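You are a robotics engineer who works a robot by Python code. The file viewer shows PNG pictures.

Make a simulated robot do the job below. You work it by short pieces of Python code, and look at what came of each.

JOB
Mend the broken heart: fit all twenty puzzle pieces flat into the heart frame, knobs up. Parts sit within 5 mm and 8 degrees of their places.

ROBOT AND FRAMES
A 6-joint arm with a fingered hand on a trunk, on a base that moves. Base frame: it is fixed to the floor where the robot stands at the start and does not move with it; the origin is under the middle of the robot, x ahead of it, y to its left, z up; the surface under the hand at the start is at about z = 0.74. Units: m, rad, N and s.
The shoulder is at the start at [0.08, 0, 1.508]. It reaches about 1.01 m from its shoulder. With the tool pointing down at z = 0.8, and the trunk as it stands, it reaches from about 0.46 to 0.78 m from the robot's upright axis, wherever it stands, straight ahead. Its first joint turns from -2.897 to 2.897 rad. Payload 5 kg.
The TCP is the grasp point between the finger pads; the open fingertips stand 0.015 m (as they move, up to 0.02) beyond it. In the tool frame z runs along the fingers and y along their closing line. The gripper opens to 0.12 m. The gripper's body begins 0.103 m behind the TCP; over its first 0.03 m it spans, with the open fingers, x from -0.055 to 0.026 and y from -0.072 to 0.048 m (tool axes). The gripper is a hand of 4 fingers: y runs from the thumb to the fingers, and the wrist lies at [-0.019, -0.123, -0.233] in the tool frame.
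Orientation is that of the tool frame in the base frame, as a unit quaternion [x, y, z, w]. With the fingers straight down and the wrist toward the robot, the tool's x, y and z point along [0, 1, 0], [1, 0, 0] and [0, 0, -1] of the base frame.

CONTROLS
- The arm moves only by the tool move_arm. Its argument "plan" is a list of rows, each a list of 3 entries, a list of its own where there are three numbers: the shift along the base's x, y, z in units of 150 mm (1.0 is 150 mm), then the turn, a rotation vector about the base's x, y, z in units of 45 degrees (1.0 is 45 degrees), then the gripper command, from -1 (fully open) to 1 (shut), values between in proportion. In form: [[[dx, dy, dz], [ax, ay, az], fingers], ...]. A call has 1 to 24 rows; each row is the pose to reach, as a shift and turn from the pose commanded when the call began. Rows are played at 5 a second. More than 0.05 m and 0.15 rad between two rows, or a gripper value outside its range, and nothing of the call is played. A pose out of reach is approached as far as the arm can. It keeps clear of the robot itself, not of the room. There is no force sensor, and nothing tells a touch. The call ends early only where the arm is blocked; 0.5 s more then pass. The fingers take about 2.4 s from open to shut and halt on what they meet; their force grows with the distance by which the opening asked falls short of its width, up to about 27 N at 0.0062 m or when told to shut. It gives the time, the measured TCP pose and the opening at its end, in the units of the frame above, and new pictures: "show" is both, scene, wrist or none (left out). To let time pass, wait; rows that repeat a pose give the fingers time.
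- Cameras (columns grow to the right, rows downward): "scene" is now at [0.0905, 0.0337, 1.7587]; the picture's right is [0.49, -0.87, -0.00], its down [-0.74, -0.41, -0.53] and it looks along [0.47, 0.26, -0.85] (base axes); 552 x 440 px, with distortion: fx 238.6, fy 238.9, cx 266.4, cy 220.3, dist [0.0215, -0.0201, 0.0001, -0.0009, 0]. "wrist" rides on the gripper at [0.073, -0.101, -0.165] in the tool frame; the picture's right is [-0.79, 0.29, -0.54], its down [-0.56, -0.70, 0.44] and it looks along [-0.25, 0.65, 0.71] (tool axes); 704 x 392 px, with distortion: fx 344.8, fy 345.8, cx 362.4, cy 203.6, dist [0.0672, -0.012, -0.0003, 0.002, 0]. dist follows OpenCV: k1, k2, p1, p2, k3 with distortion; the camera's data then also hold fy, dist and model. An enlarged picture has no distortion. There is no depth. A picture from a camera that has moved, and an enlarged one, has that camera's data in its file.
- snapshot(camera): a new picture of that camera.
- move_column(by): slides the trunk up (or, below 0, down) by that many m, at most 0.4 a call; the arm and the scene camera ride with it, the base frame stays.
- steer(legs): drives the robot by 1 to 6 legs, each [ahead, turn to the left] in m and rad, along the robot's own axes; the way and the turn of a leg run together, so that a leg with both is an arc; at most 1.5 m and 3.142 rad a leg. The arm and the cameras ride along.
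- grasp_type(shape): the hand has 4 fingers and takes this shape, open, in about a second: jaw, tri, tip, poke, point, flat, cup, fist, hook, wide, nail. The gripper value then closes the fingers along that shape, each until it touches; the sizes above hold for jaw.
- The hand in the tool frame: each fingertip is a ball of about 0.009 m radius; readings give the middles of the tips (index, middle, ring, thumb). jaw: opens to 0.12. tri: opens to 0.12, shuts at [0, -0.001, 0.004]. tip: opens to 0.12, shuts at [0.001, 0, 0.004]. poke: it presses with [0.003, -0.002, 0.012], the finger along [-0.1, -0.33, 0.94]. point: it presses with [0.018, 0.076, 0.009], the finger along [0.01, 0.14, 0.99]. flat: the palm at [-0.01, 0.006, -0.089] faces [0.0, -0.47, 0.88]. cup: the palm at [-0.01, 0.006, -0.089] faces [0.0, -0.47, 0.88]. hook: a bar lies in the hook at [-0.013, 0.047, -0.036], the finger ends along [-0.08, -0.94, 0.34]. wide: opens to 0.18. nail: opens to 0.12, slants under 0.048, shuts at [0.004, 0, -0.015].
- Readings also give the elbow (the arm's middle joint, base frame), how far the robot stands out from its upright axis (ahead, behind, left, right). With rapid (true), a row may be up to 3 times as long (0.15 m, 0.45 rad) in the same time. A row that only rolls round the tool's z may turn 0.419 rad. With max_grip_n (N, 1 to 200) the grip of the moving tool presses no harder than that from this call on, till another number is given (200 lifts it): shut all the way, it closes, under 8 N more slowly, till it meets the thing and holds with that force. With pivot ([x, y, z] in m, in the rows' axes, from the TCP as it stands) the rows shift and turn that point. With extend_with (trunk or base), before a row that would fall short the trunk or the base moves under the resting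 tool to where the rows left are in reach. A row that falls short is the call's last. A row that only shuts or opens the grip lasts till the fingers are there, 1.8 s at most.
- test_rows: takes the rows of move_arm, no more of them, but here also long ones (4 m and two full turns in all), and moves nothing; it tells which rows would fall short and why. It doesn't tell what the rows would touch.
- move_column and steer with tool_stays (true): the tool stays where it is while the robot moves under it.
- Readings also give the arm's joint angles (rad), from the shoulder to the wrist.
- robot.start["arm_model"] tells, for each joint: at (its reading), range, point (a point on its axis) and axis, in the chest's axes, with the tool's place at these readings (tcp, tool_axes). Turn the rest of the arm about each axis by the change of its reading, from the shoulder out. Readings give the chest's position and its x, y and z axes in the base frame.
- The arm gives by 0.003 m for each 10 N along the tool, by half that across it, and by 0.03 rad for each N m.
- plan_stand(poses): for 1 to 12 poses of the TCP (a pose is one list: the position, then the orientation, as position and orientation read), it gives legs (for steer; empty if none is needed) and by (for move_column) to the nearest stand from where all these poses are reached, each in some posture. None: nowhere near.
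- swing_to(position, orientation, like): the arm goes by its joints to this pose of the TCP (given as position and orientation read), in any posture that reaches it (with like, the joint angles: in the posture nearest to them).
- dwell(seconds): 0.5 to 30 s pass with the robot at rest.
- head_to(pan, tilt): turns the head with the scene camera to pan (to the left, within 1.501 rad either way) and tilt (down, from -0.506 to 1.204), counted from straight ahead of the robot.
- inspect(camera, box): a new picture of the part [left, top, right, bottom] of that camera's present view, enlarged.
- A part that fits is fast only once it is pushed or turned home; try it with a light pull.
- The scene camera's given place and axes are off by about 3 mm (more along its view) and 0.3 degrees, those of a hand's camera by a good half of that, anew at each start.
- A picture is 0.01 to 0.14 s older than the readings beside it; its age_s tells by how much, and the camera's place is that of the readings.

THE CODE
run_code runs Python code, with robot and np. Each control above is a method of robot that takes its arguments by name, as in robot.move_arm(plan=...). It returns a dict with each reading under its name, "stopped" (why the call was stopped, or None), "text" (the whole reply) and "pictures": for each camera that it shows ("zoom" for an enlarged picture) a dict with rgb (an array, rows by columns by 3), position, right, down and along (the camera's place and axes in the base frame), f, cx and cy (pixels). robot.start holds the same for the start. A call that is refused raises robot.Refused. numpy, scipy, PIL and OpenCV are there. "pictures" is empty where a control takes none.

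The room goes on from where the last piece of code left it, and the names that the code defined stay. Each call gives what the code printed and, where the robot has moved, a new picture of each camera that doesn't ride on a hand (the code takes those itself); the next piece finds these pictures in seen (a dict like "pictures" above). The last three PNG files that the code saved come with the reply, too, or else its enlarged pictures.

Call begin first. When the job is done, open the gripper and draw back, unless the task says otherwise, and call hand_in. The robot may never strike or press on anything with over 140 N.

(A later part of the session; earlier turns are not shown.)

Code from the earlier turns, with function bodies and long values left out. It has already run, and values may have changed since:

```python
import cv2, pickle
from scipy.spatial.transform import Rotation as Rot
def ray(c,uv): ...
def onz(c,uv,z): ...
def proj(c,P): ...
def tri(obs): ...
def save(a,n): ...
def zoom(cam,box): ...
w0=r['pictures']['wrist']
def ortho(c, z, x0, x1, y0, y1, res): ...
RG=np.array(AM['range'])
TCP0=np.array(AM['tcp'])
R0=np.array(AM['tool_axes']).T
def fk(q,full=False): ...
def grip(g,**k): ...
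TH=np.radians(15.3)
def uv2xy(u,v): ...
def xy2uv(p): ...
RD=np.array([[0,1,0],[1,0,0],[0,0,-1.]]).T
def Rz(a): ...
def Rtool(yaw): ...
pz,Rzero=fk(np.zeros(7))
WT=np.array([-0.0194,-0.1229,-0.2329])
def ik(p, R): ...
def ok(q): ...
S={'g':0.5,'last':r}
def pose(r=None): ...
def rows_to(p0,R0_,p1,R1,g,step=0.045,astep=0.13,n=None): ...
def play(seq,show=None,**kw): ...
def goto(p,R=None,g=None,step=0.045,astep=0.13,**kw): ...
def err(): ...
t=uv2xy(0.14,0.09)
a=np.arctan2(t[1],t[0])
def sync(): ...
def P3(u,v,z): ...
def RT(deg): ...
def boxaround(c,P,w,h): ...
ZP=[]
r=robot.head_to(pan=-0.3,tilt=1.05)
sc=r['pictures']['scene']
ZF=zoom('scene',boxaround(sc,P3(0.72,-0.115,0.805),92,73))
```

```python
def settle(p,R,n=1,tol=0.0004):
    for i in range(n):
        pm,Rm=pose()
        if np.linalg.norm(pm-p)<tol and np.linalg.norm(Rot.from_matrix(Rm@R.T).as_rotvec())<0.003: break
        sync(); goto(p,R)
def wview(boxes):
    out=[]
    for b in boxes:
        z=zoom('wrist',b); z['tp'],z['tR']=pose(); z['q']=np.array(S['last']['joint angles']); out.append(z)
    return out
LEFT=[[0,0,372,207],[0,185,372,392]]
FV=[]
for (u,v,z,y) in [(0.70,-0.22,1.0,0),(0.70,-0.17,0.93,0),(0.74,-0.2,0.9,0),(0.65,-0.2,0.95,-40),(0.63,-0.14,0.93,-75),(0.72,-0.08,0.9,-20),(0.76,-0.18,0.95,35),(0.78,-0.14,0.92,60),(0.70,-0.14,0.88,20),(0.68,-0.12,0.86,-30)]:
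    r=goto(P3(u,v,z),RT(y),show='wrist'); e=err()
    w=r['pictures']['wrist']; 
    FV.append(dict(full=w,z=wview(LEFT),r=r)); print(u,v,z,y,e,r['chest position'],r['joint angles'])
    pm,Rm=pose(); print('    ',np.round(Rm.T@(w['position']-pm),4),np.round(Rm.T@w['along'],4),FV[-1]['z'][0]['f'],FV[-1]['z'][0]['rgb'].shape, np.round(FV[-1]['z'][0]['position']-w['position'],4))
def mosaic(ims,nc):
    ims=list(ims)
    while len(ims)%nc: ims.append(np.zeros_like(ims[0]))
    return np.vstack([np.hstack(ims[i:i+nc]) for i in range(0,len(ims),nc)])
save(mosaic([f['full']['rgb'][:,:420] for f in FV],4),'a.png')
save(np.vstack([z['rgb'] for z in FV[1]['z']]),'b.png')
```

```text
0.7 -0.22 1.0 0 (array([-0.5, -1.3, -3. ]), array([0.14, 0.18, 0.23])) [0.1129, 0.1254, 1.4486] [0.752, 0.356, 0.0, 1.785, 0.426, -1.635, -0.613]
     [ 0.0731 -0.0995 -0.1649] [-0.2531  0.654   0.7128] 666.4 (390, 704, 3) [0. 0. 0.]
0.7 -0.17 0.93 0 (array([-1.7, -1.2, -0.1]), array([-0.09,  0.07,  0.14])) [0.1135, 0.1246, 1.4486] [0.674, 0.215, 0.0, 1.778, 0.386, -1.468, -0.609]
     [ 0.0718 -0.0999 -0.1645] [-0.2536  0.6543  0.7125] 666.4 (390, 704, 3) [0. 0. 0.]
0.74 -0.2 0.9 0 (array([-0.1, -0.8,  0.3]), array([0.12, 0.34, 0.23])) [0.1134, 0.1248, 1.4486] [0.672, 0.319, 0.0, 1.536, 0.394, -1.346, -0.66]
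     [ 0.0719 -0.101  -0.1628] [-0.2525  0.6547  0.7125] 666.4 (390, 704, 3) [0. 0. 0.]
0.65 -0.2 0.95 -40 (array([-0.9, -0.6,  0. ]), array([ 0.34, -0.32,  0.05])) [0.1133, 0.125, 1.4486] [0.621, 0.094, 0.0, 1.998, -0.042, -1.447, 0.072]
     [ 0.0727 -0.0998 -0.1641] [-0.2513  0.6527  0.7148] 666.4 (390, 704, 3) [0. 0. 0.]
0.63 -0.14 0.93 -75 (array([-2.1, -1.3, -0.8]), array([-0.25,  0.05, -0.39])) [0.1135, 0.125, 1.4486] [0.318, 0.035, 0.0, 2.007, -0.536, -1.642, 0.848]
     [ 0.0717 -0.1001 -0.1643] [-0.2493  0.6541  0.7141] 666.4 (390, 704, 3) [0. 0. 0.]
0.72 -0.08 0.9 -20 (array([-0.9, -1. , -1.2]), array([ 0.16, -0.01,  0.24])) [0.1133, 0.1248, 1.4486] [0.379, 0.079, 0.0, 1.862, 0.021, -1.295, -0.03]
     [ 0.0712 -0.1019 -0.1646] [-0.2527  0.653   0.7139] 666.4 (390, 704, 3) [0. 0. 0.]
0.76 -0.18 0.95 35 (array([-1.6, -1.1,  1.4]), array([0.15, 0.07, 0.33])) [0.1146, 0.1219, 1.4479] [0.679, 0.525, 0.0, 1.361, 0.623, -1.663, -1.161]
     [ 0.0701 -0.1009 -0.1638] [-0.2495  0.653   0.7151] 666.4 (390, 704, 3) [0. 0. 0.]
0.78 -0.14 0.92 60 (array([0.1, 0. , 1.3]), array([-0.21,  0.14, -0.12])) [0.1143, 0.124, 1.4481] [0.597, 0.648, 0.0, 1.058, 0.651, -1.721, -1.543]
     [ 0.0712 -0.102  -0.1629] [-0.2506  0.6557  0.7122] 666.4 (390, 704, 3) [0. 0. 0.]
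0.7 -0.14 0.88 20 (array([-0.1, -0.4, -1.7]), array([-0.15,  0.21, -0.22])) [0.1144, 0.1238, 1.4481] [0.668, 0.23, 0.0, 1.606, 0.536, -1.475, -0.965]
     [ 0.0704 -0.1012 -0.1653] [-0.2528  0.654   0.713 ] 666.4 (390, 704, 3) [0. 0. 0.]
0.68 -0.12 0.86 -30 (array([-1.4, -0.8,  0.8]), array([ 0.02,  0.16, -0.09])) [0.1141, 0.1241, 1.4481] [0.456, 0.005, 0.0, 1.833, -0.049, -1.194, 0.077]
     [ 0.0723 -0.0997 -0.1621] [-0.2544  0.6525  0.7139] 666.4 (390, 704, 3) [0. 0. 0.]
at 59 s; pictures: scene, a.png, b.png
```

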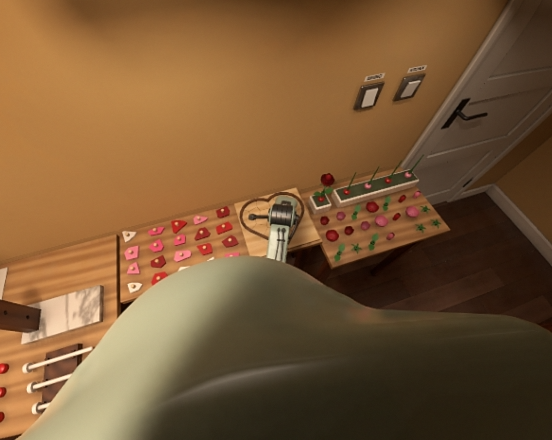

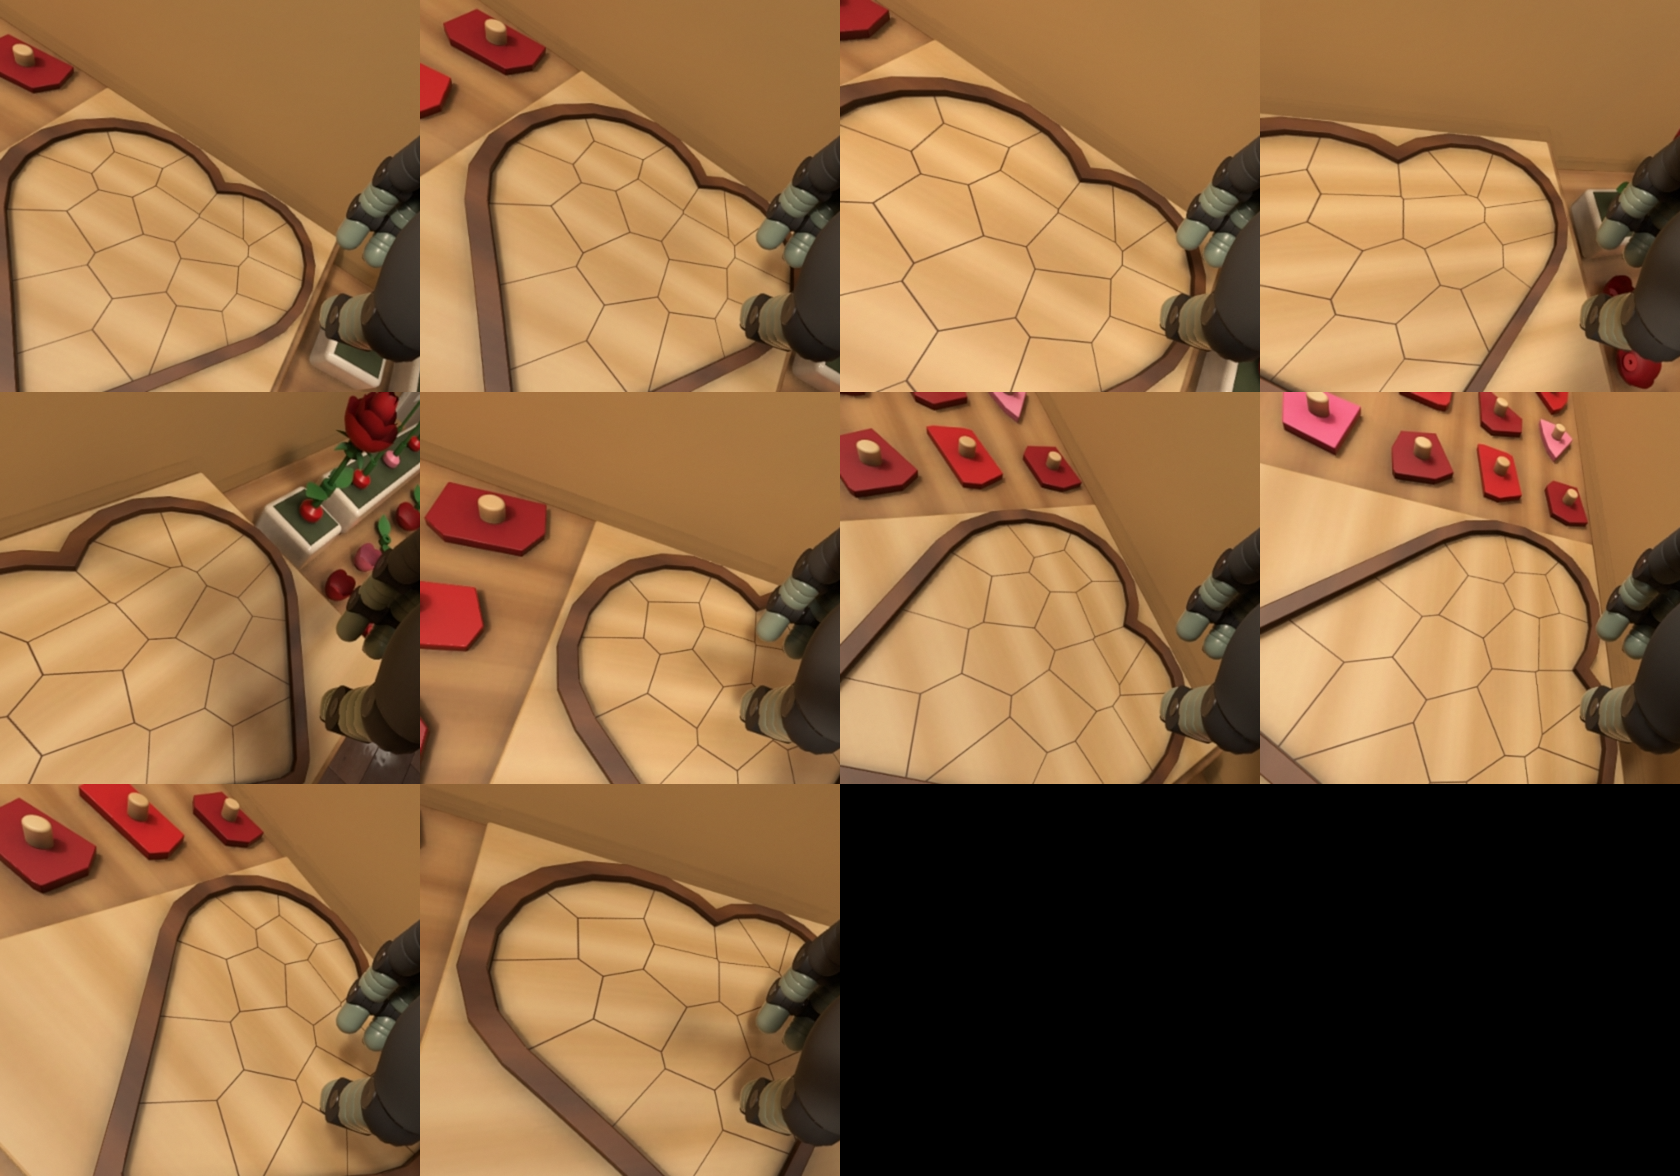

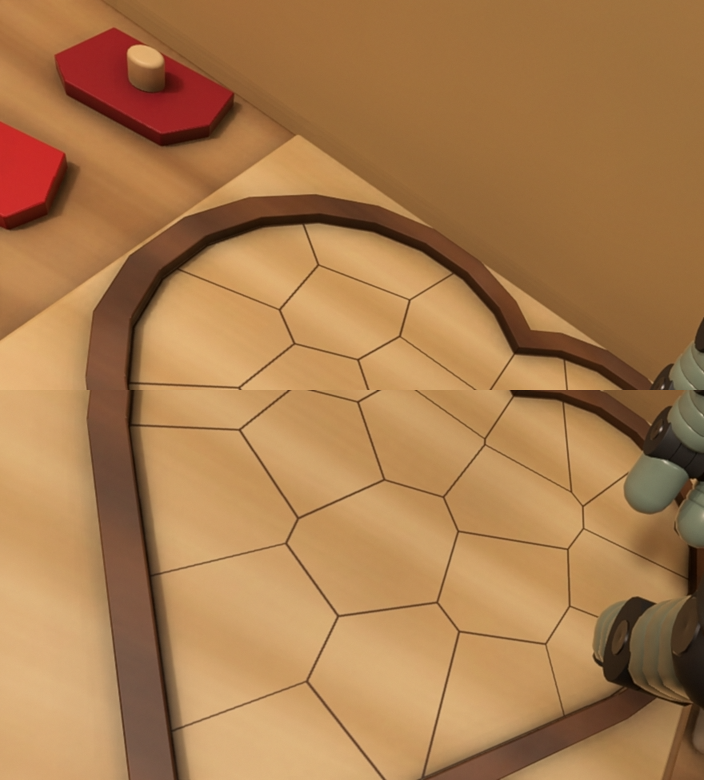

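```python
from scipy.optimize import least_squares
from scipy.ndimage import map_coordinates, gaussian_filter1d
VP=dict(A=(346,305),B=(252,357),C=(280,425),D=(327,437),E=(382,399),F=(383,343),G=(511,317),X=(517,320),H=(539,400),I=(479,434),J=(341,508),K=(462,523),L=(478,547),M=(578,557),N=(635,481),O=(586,413),P=(694,333),Q=(688,298),R=(665,279),S=(638,277),T=(751,377),U=(762,427),V=(680,484),W=(610,614),
 a=(343,238),b=(197,340),c=(186,472),j=(286,570),l=(432,638),w=(568,703),y=(755,623),v=(768,598),u=(838,463),t=(879,321),q=(843,239),r=(675,161),s=(535,202),g=(486,248))
CELLS=['aABb','bBCc','cCDJj','jJKLl','lLMWw','wWy','yWMNVv','vVUu','uUTt','tTPQq','qQRr','rRSs','sSXGg','gGFAa','AFEDCB','DEIKJ','FGXHIE','XSRQPOH','OPTUVN','IHONMLK']
ED=set()
for c in CELLS:
    for i in range(len(c)):
        a,b=c[i],c[(i+1)%len(c)]
        if not(a.islower() and b.islower()): ED.add(tuple(sorted((a,b))))
ED=sorted(ED); names=list(VP); print(len(ED))
ZB=0.808
V3={k:onz(ZF,(np.array(v)+0.5)/2-0.5,ZB)[0] for k,v in VP.items()}
def draw(c,segs,col=(0,255,0),im=None,sc=1):
    im=cv2.resize(c['rgb'],None,fx=sc,fy=sc,interpolation=cv2.INTER_CUBIC) if im is None else im
    for a,b in segs:
        p=(proj(c,np.array([a,b]))+0.5)*sc-0.5
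        if np.abs(p).max()<5000: cv2.line(im,tuple(np.round(p[0]*16).astype(int)),tuple(np.round(p[1]*16).astype(int)),col,1,cv2.LINE_AA,4)
    return im
save(mosaic([draw(f['full'],[(V3[a],V3[b]) for a,b in ED])[:,:420] for f in FV],4),'a.png')
```

```text
43
at 59 s; pictures: a.png
```

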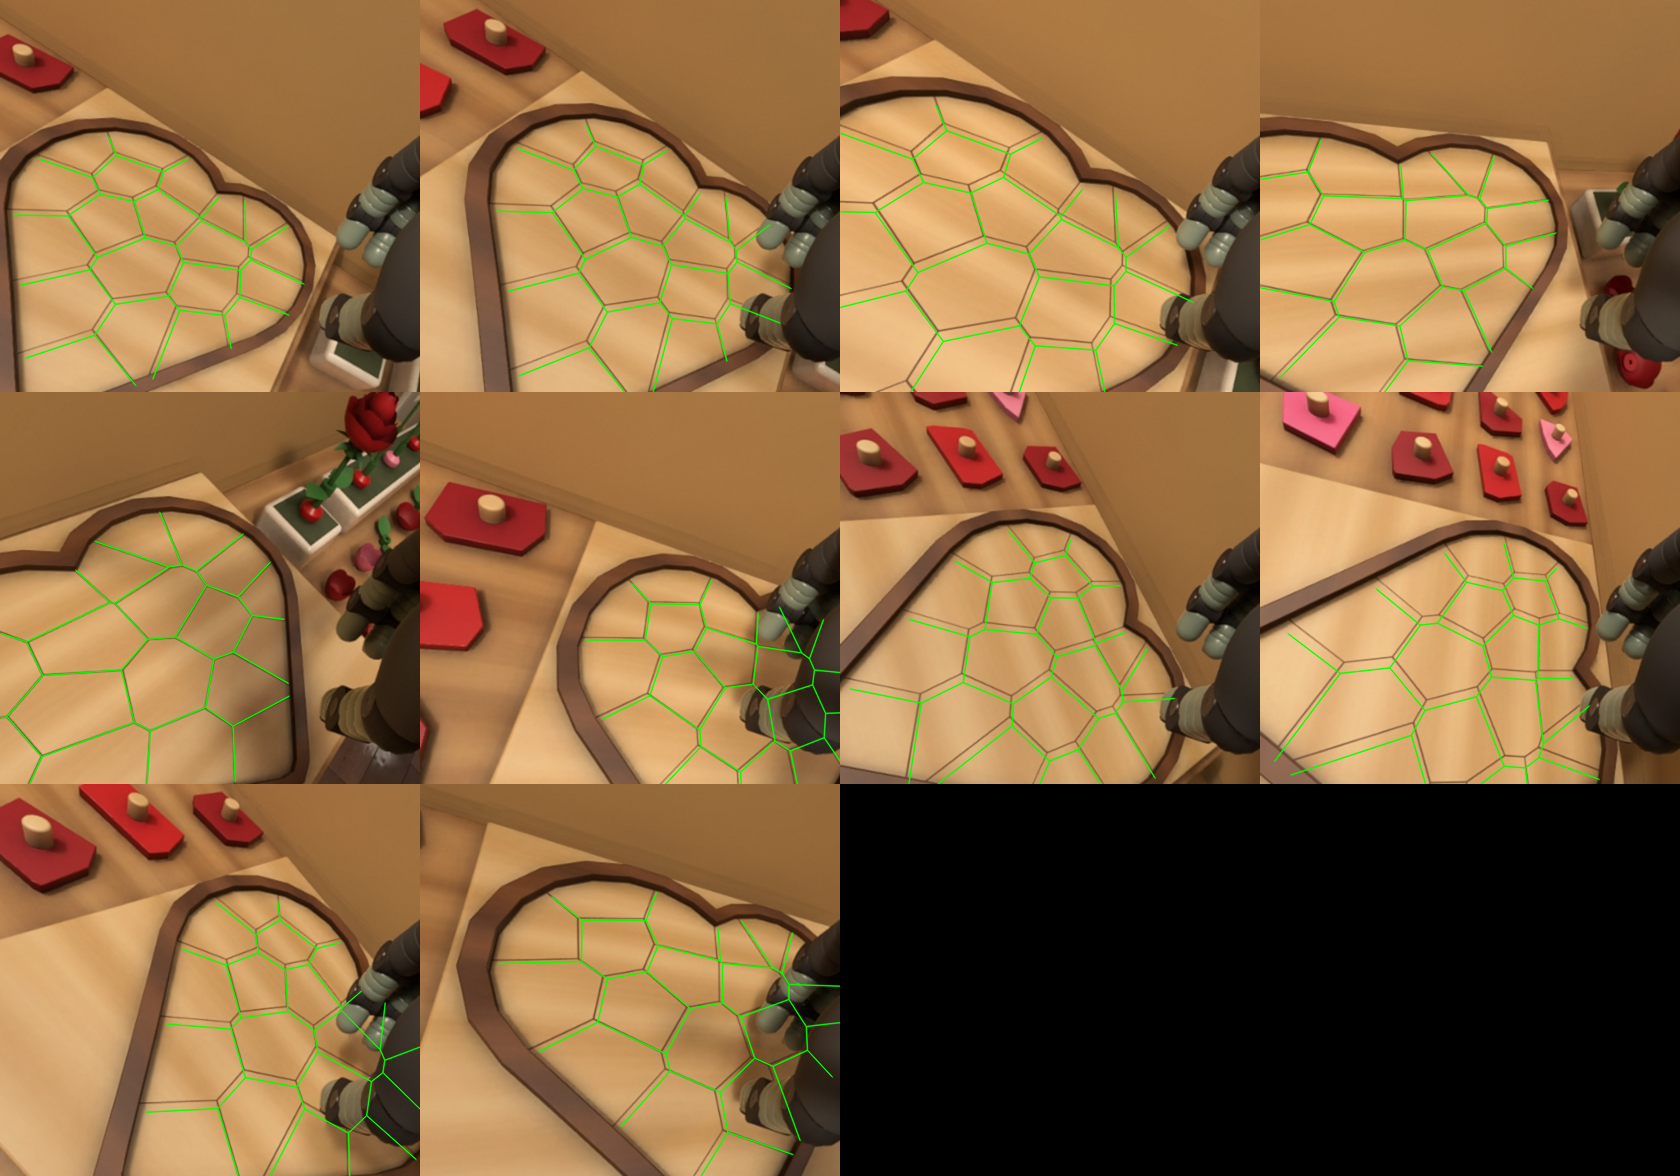

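```python
def camR(c):
    M=np.array([c['right'],c['down'],c['along']]).T
    return Rot.from_matrix(M).as_matrix()
def adj(c,d):
    # d: 6-vector in the camera frame (m, rad)
    M=camR(c); c2=dict(c); c2['position']=np.array(c['position'])+M@d[:3]; M=M@Rot.from_rotvec(d[3:]).as_matrix()
    c2['right'],c2['down'],c2['along']=M.T; return c2
HANDPOLY=np.array([(420,100),(372,150),(345,195),(330,230),(336,262),(345,285),(320,290),(313,320),(330,350),(375,365),(410,372),(500,392),(704,392),(704,100)],np.float32)
def inhand(c,P):
    f=dict(c); f.update(f=344.8,fy=345.8,cx=362.4,cy=203.6,dist=w0['dist'])
    return np.array([cv2.pointPolygonTest(HANDPOLY,(float(x),float(y)),False)>=0 for x,y in proj(f,P)])
def ridge(c,A,B,rng,wrist=True,trim=0.003):
    L=np.linalg.norm(B-A)
    if L<2*trim+0.002: 
        if L<0.006: return np.zeros((0,2))
        trim=0.002
    n=max(2,int((L-2*trim)/0.002)); t=np.linspace(trim/L,1-trim/L,n); P=A+t[:,None]*(B-A)
    uv=proj(c,P); d=uv[-1]-uv[0]; d/=np.linalg.norm(d); nn=np.array([-d[1],d[0]])
    h,w=c['rgb'].shape[:2]
    m=(uv[:,0]>rng+3)&(uv[:,0]<w-rng-4)&(uv[:,1]>rng+3)&(uv[:,1]<h-rng-4)
    if wrist: m&=~inhand(c,P)
    uv=uv[m]
    if len(uv)==0: return np.zeros((0,2))
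    if 'lg' not in c: c['lg']=np.log(c['rgb'].astype(float).sum(2)+10)
    s=np.arange(-rng-3,rng+3.01,0.25)
    pr=0
    for o in(-1,0,1):
        Q=uv[:,None,:]+s[None,:,None]*nn+o*d
        pr=pr+map_coordinates(c['lg'],[Q[...,1],Q[...,0]],order=1,mode='nearest')/3
    pr=gaussian_filter1d(pr,3,axis=1)
    sc=np.minimum(pr[:,:-24],pr[:,24:])-pr[:,12:-12]; sc2=(pr[:,:-24]+pr[:,24:])/2-pr[:,12:-12]
    out=[]
    for i in range(len(uv)):
        k=sc[i].argmax()
        if sc[i,k]<0.06: continue
        lo=max(k-3,0); k=lo+sc2[i,lo:k+4].argmax()
        if 0<k<sc.shape[1]-1:
            a,b,e=sc2[i,k-1:k+2]; dd=np.clip(0.5*(a-e)/(a-2*b+e-1e-12),-1,1)
            out.append(uv[i]+(s[k+12]+0.25*dd)*nn)
    return np.array(out).reshape(-1,2)
def linres(c,A,B,pts):
    p=proj(c,np.array([A,B])); d=p[1]-p[0]; d/=np.linalg.norm(d)
    return (pts-p[0])@np.array([-d[1],d[0]])
views=[f['z'] for f in FV]+[[ZF]]
D=np.zeros((len(views),6))
for it,rng in enumerate([22,8,4]):
    for i,vs in enumerate(views):
        obs=[(c,a,b,ridge(adj(c,D[i]),V3[a],V3[b],rng,wrist=i<10)) for c in vs for a,b in ED]
        obs=[o for o in obs if len(o[3])]
        def f(d):
            cs={id(c):adj(c,d*1e-3) for c in vs}
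            return np.r_[np.concatenate([linres(cs[id(c)],V3[a],V3[b],p) for c,a,b,p in obs]),d/10]
        s=least_squares(f,D[i]*1e3,loss='soft_l1',f_scale=0.5); D[i]=s.x*1e-3
        if it==2: print(i,len(s.fun),np.round(np.median(np.abs(s.fun)),2),np.round(s.x,1))
```

```text
0 602 0.25 [ 5.3  2.1 -0.2 -2.2 -7.9 -4.6]
1 545 0.29 [ 2.8  3.2 -0.1 -2.4 -4.3 -6.1]
2 530 0.38 [ 4.4  3.8 -0.2 -2.1 -7.1 -6.2]
3 552 0.3 [ 1.7  0.3 -0.8  0.9  1.3 -6.6]
4 518 0.29 [-0.4  1.  -1.4  7.4  1.7 -2.5]
5 271 0.33 [ 3.1  1.5  0.7  1.7 -7.  -4.9]
6 569 0.31 [ 5.1  5.4 -1.3  1.  -9.1 -2.3]
7 515 0.33 [  3.6   6.6  -3.    2.8 -10.1  -1.4]
8 383 0.31 [ 2.7  3.9 -1.2 -0.5 -7.1 -4.3]
9 410 0.31 [ 2.9  2.3 -0.4  6.  -0.9 -5.2]
10 559 0.15 [ 0.5 -2.1  0.5 -2.1 -0.1  0.6]
at 59 s; pictures: none, as the robot has not moved
```

```python
def bundle(V3,D,ZB,sig=(0.7,2.5)):
    OBS=[]
    for i,vs in enumerate(views):
        for c in vs:
            ca=adj(c,D[i])
            o=[(names.index(a),names.index(b),ridge(ca,V3[a],V3[b],3,wrist=i<10)) for a,b in ED]
            o=[x for x in o if len(x[2])]
            OBS.append((i,c,np.concatenate([[a]*len(p) for a,b,p in o]),np.concatenate([[b]*len(p) for a,b,p in o]),np.vstack([p for a,b,p in o])))
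    Vi=np.array([V3[k][:2] for k in names]); nv=len(names); n=len(views)
    def unpack(x): return Vi+x[:2*nv].reshape(-1,2)*1e-3, ZB+x[2*nv]*1e-3, x[2*nv+1:2*nv+7], x[2*nv+7:].reshape(-1,6)
    low=np.array([k.islower() for k in names])
    def f(x):
        V,z,m,d=unpack(x); V=np.c_[V,np.full(nv,z)]; res=[]
        for i,c,ia,ib,p in OBS:
            uv=proj(adj(c,(d[i]+(m if i<10 else 0))*1e-3),V); e=uv[ib]-uv[ia]; e/=np.linalg.norm(e,axis=1)[:,None]
            res.append(((p-uv[ia])[:,1]*e[:,0]-(p-uv[ia])[:,0]*e[:,1])/0.5)
        res.append((d[:10]/np.repeat(sig,3)).ravel()); res.append(d[10]/np.repeat([3,5],3)); res.append(m/np.repeat([1.8,3],3)); res.append(x[:2*nv]/20)
        return np.concatenate(res)
    x0=np.r_[np.zeros(2*nv+7),D.ravel()*1e3]
    s=least_squares(f,x0,loss='soft_l1',f_scale=2.0,max_nfev=40)
    V,z,m,d=unpack(s.x)
    Dn=d.copy(); Dn[:10]+=m
    print('z',z,'mount',np.round(m,2),'med',np.median(np.abs(s.fun))*0.5); print(np.round(d,2))
    return {k:np.r_[V[i],z] for i,k in enumerate(names)},Dn*1e-3,z,m*1e-3
V3,D,ZB,MNT=bundle(V3,D,ZB)
V3,D,ZB,MNT=bundle(V3,D,ZB)
```

```text
z 0.8095121241994451 mount [ 0.54  2.12 -2.49  1.02 -3.29 -1.06] med 0.03931581550345431
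[[ 0.46  0.15  0.03 -0.1  -0.83  0.78]
 [-0.46  0.74  0.69 -0.77 -1.04  0.09]
 [ 0.27  1.13  0.21 -0.92 -1.14 -0.84]
 [-0.22  0.32 -0.32  1.28  1.28  0.38]
 [ 0.17 -0.37 -0.82 -0.2  -0.29 -0.23]
 [-0.21 -0.62  0.45  1.41 -0.72  0.58]
 [ 0.21  0.02  0.16 -0.25  0.84 -0.33]
 [ 0.02 -0.03 -0.18 -0.59 -0.37 -0.31]
 [-0.98 -0.32  0.14 -0.21 -0.5   0.41]
 [ 0.73 -0.51 -0.78  1.14  0.75 -1.27]
 [ 0.15  1.21  2.42  0.11 -2.76  4.16]]
z 0.809541053204916 mount [ 0.52  2.1  -2.52  1.06 -3.29 -1.1 ] med 0.0380922236583654
[[ 0.45  0.15  0.03 -0.09 -0.83  0.76]
 [-0.46  0.74  0.69 -0.76 -1.04  0.09]
 [ 0.25  1.13  0.2  -0.88 -1.09 -0.85]
 [-0.23  0.32 -0.34  1.24  1.32  0.35]
 [ 0.2  -0.33 -0.83 -0.24 -0.34 -0.25]
 [-0.21 -0.61  0.44  1.42 -0.74  0.59]
 [ 0.2   0.    0.17 -0.22  0.88 -0.34]
 [ 0.05 -0.06 -0.15 -0.6  -0.39 -0.3 ]
 [-0.97 -0.33  0.15 -0.19 -0.52  0.42]
 [ 0.73 -0.49 -0.79  1.14  0.75 -1.27]
 [ 0.07  1.24  2.43  0.14 -2.73  4.09]]
at 59 s; pictures: none, as the robot has not moved
```

```python
PV=[]
goto(P3(0.68,-0.05,0.95),RT(0))
for (u,v,z,y) in [(0.66,0.0,0.95,0),(0.76,0.02,0.93,10),(0.76,0.16,0.93,10),(0.65,0.14,0.95,0),(0.65,0.28,0.95,0),(0.76,0.30,0.93,10),(0.76,0.40,0.95,20),(0.66,0.40,0.95,10),(0.76,0.32,0.97,65),(0.76,0.14,0.97,65),(0.62,0.2,0.97,-45)]:
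    r=goto(P3(u,v,z),RT(y),show='wrist'); e=err()
    PV.append(dict(full=r['pictures']['wrist'],z=wview(LEFT),r=r)); print(e)
save(mosaic([f['full']['rgb'][:,:420] for f in PV],4),'a.png')
def orthoUV(c,z,u0,u1,v0,v1,res):
    us=np.arange(u1,u0,-res); vs=np.arange(v1,v0,-res)
    U,V=np.meshgrid(us,vs,indexing='ij'); X,Y=uv2xy(U.ravel(),V.ravel())
    uv=proj(c,np.c_[X,Y,np.full(X.size,z)]).astype(np.float32)
    return cv2.remap(c['rgb'],uv[:,0].reshape(U.shape),uv[:,1].reshape(U.shape),cv2.INTER_CUBIC)
save(orthoUV(adj(ZF,D[10]),ZB,0.56,0.88,-0.28,0.04,0.0003),'b.png')
```

```text
(array([ 0.2, -1.9, -0.4]), array([-0.32, -0.04,  0.14]))
(array([-1.3, -0.8,  0.4]), array([-0.26,  0.03,  0.12]))
(array([-1. , -0.5, -1. ]), array([-0.16, -0.04, -0.14]))
(array([-0.1, -2.1, -2.2]), array([-0.07, -0.09, -0.03]))
(array([-1.4, -3.8, -0.3]), array([-0.07, -0.09, -0.03]))
(array([-3.6, -1.1,  1.3]), array([ 0.03,  0.25, -0.14]))
(array([-2.4, -1.5, -0.9]), array([-0.15, -0.05, -0.17]))
(array([-0.9, -1.9,  0.3]), array([-0.1 ,  0.06, -0.14]))
(array([-1.6, -1.7, -0.2]), array([-0.12, -0.1 ,  0.3 ]))
(array([-1. , -0.9,  1.3]), array([ 0.22, -0.13,  0.06]))
(array([-0.3, -0.3,  1.1]), array([ 0.23, -0.4 ,  0.06]))
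at 77 s; pictures: scene, a.png, b.png
```

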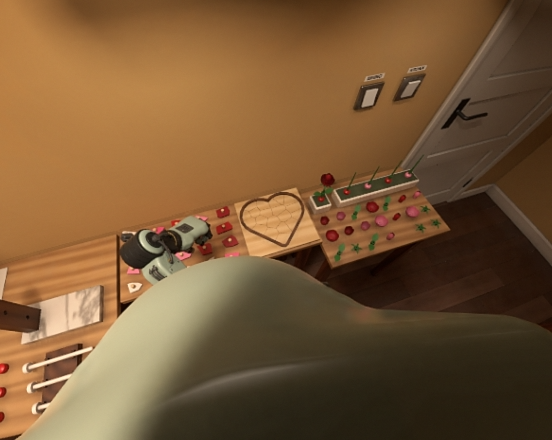

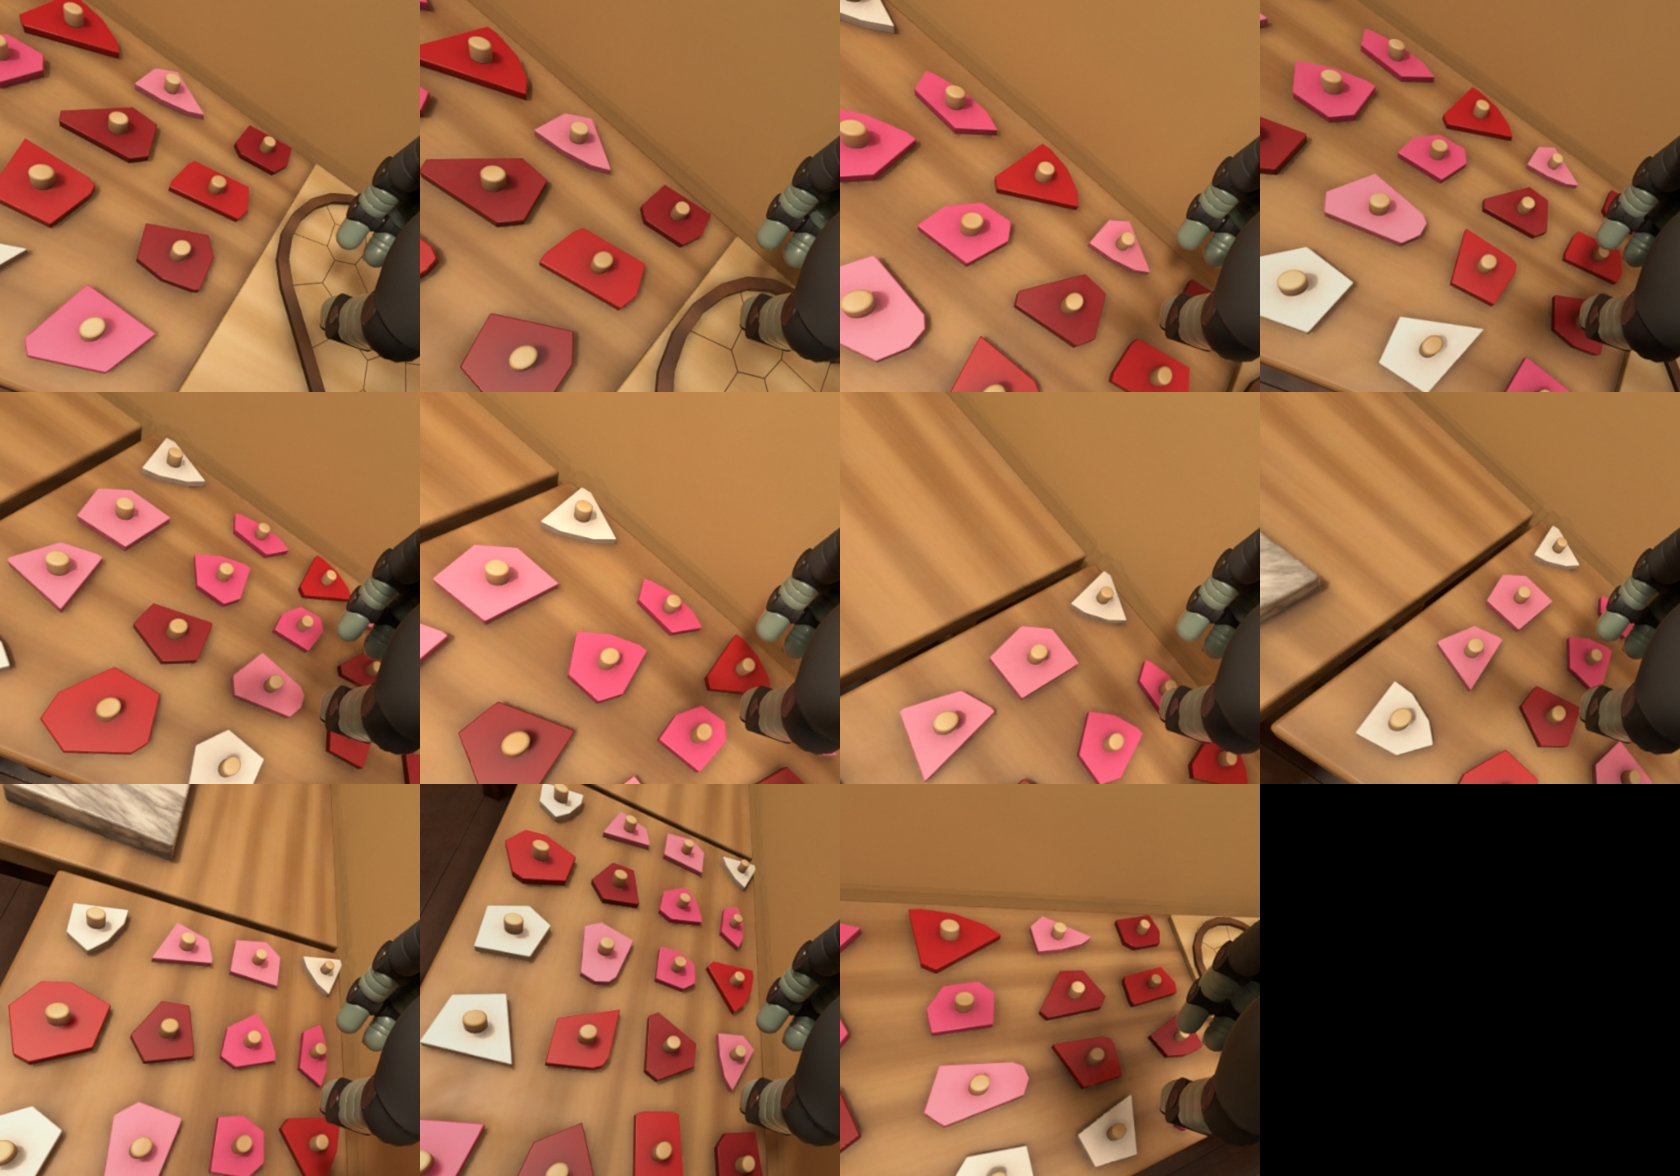

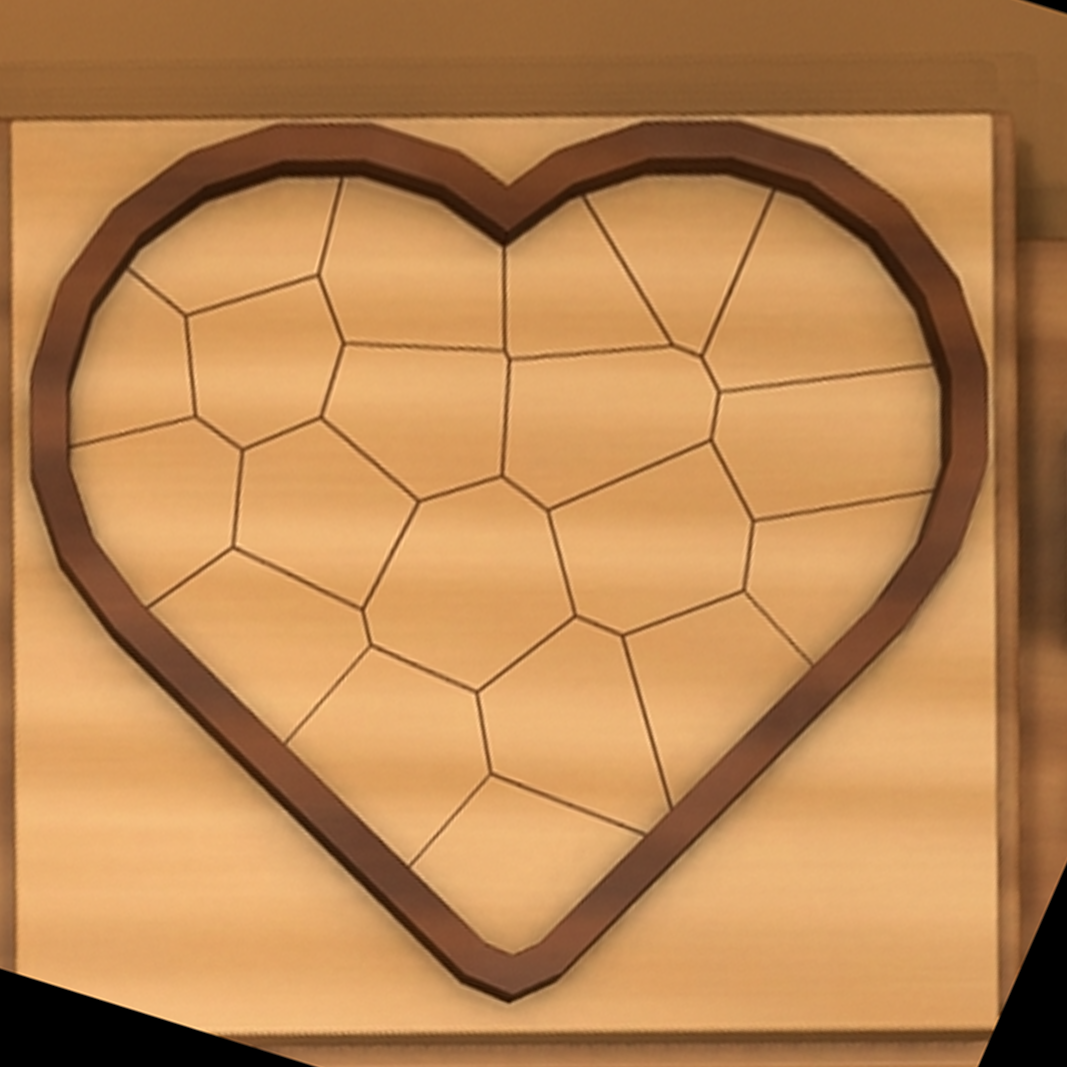

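```python
PVc=[[adj(z,MNT) for z in f['z']] for f in PV]
PF=[adj(f['full'],MNT) for f in PV]
# knob tops / corners
print('knob',tri([(PF[0],(117,121)),(PF[1],(493-420,177)),(PF[2],(1073-840,301)),(PF[3],(1528-1260,204)),(PF[9],(673-420,1042-784)),(PF[10],(1077-840,988-784))]))
print('corner',tri([(PF[0],(62,111)),(PF[2],(1015-840,301)),(PF[3],(1482-1260,208)),(PF[9],(646-420,1018-784))]))
rough=[(455,170),(595,195),(0,0)]
xy0=np.array([[0.668,0.688],[0.682,0.582],[0.707,0.497],[0.732,0.405],[0.768,0.307],
 [0.590,0.655],[0.614,0.565],[0.640,0.475],[0.663,0.385],[0.692,0.297],
 [0.520,0.632],[0.548,0.545],[0.570,0.455],[0.596,0.367],[0.626,0.267],
 [0.452,0.615],[0.478,0.523],[0.503,0.437],[0.528,0.347],[0.552,0.258]])
UV0=xy2uv(xy0)-[0.005,0.005]
def bestviews(P,rad=0.04):
    out=[]
    ring=P+rad*np.array([[np.cos(a),np.sin(a),0] for a in np.arange(0,6.28,0.4)])
    for i,c in enumerate(PF):
        uv=proj(c,ring); vis=((uv[:,0]>0)&(uv[:,1]>0)&(uv[:,1]<391)&~inhand(c,ring)&(uv[:,0]<400)).mean()
        d=c['position']-P; out.append((vis>0.9,d[2]/np.linalg.norm(d),i))
    return sorted(out,reverse=True)
ims=[]
for k,(u,v) in enumerate(UV0):
    i=bestviews(P3(u,v,0.81))[0][2]
    im=orthoUV(PF[i],0.81,u-0.05,u+0.05,v-0.05,v+0.05,0.0003)[:330,:330].copy(); cv2.putText(im,'%d v%d'%(k,i),(5,20),0,0.6,(255,255,255),2); ims.append(im)
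save(mosaic(ims,5),'a.png')
```

```text
knob (array([0.66320358, 0.38689804, 0.81745021]), [array([ 1.1, -0.7]), array([ 1.3, -2. ]), array([0.4, 1.3]), array([-2.2, -1.2]), array([-0.4,  1.1]), array([1. , 1.3])])
corner (array([0.63419172, 0.40969521, 0.80889476]), [array([-3.5,  6.9]), array([1.6, 2.6]), array([ 2.2, -2.6]), array([ 4.1, -3.6])])
at 77 s; pictures: a.png
```

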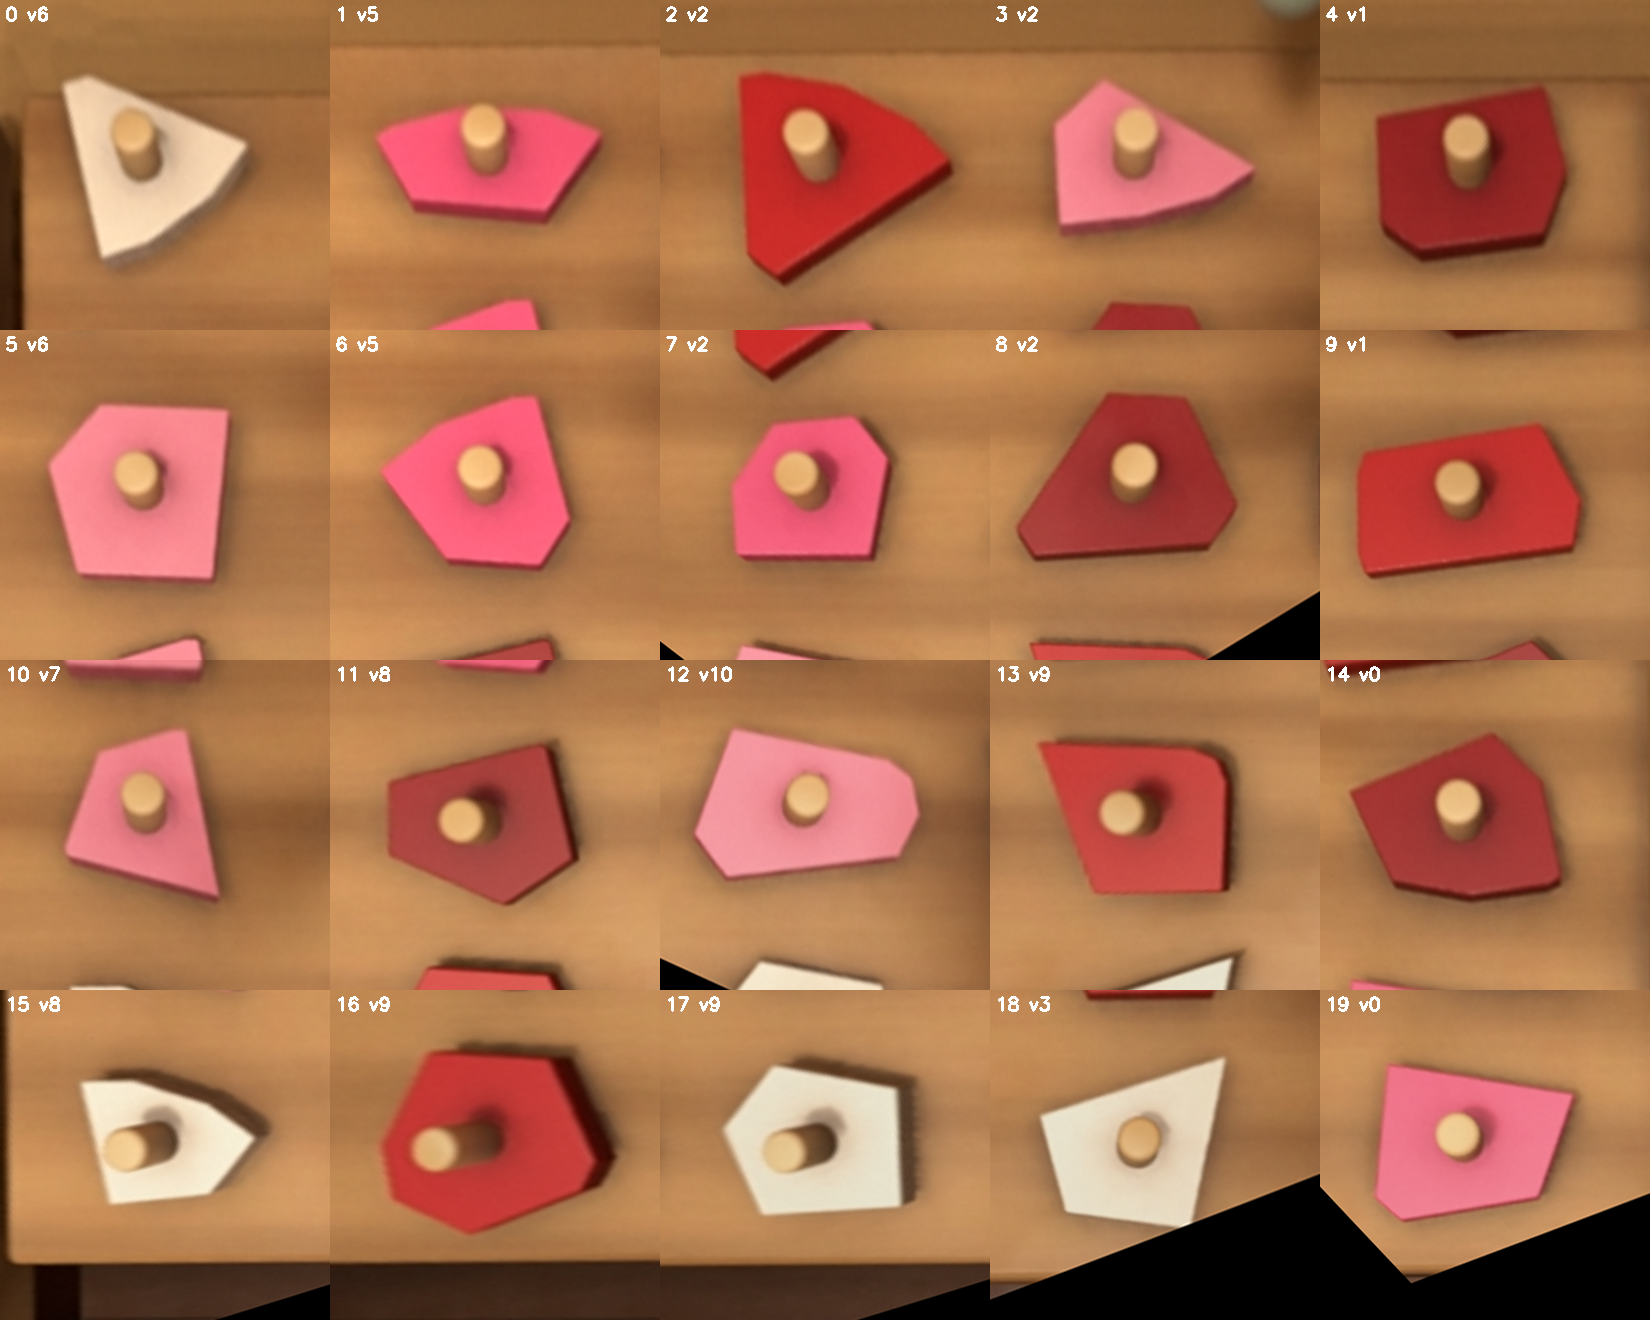

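```python
rimpx=[(505,229),(440,184),(362,160),(281,161),(202,187),(138,238),(91,307),(68,385),(69,464),(93,541),(140,604),(487,945),(512,954),(537,944),(872,602),(917,535),(941,456),(940,378),(915,298),(868,232),(802,183),(725,158),(645,158),(568,183)]
cZF=adj(ZF,D[10]); ZR=ZB+0.007
RIM=np.array([onz(cZF,proj(cZF,P3(0.88-y*0.0003,0.04-x*0.0003,ZB)),ZR)[0][:2] for x,y in rimpx])
FVc=[adj(c,D[i]) for i in range(11) for c in views[i]]
def profiles(c,A,B,rng,wrist,trim,sp=0.0015,ds=0.25):
    L=np.linalg.norm(B-A)
    if L<2*trim+0.0005: return None
    n=max(2,int((L-2*trim)/sp)); t=np.linspace(trim/L,1-trim/L,n); P=A+t[:,None]*(B-A)
    uv=proj(c,P); d=uv[-1]-uv[0]; d/=np.linalg.norm(d)+1e-12; nn=np.array([-d[1],d[0]])
    # orient nn to the right-hand (outer, for ccw) side in 3D
    e=(B-A)/L; o=proj(c,P[0]+0.001*np.array([e[1],-e[0],0]))[0]-uv[0]
    if o@nn<0: nn=-nn
    h,w=c['rgb'].shape[:2]; mg=rng+3
    m=(uv[:,0]>mg)&(uv[:,0]<w-mg-1)&(uv[:,1]>mg)&(uv[:,1]<h-mg-1)
    if wrist: m&=~inhand(c,P)
    uv=uv[m]
    if len(uv)==0: return None
    s=np.arange(-rng-2,rng+2.01,ds)
    Q=[uv[:,None,:]+s[None,:,None]*nn+o*d for o in(-1,0,1)]
    pr=sum(cv2.remap(c['rgb'].astype(np.float32) if 'fl' not in c else c['fl'],q[...,0].astype(np.float32),q[...,1].astype(np.float32),cv2.INTER_LINEAR) for q in Q)/3
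    return uv,nn,s,pr,P[m]
def peak(gr,s,rng,thr):
    ok=np.abs(s)<=rng; g=np.where(ok,gr,-1e9); k=g.argmax(1); i=np.arange(len(k))
    k=np.clip(k,1,len(s)-2); a,b,e=gr[i,k-1],gr[i,k],gr[i,k+1]
    good=(b>thr)&(b>=a)&(b>=e)
    return s[k]+(s[1]-s[0])*np.clip(0.5*(a-e)/(a-2*b+e-1e-12),-1,1),good
for c in FVc: c['fl']=c['rgb'].astype(np.float32)
n=len(RIM)
area=lambda P:0.5*np.sum(P[:,0]*np.roll(P[:,1],-1)-P[:,1]*np.roll(P[:,0],-1))
print(area(RIM))
for rng in (6,3):
    OB=[]
    for ci,c in enumerate(FVc):
        for i in range(n):
            a,b=RIM[i],RIM[(i+1)%n]; e=b-a; out=np.array([e[1],-e[0]])
            top=(c['position'][:2]-a)@out>0
            z=ZR if top else ZB-0.0003
            q=profiles(c,np.r_[a,z],np.r_[b,z],rng,ci<20,0.002,0.003)
            if q is None: continue
            uv,nn,s,pr,_=q; gr=-gaussian_filter1d(pr.sum(2),2,axis=1,order=1)*4
            d,g=peak(gr,s,rng,25)
            if g.sum(): OB.append((c,i,top,uv[g]+d[g,None]*nn))
    def f(x):
        V=RIM+x[1:].reshape(-1,2)*1e-3
        return np.r_[np.concatenate([linres(c,np.r_[V[i],ZR+x[0]*1e-3 if top else ZB-0.0003],np.r_[V[(i+1)%n],ZR+x[0]*1e-3 if top else ZB-0.0003],p) for c,i,top,p in OB]),x/3]
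    s=least_squares(f,np.zeros(2*n+1),loss='soft_l1',f_scale=0.5,max_nfev=20); RIM=RIM+s.x[1:].reshape(-1,2)*1e-3; ZR+=s.x[0]*1e-3
    print(ZR,np.median(np.abs(s.fun)))
save(np.hstack([draw(c,[(np.r_[RIM[i],z],np.r_[RIM[(i+1)%n],z]) for i in range(n) for z in(ZR,ZB)],sc=1) for c in FVc[2:4]]),'a.png')
```

```text
0.0422693135383537
0.8135051453300713 0.15269754836111107
0.8134833172154409 0.13510837314693028
at 77 s; pictures: a.png
```

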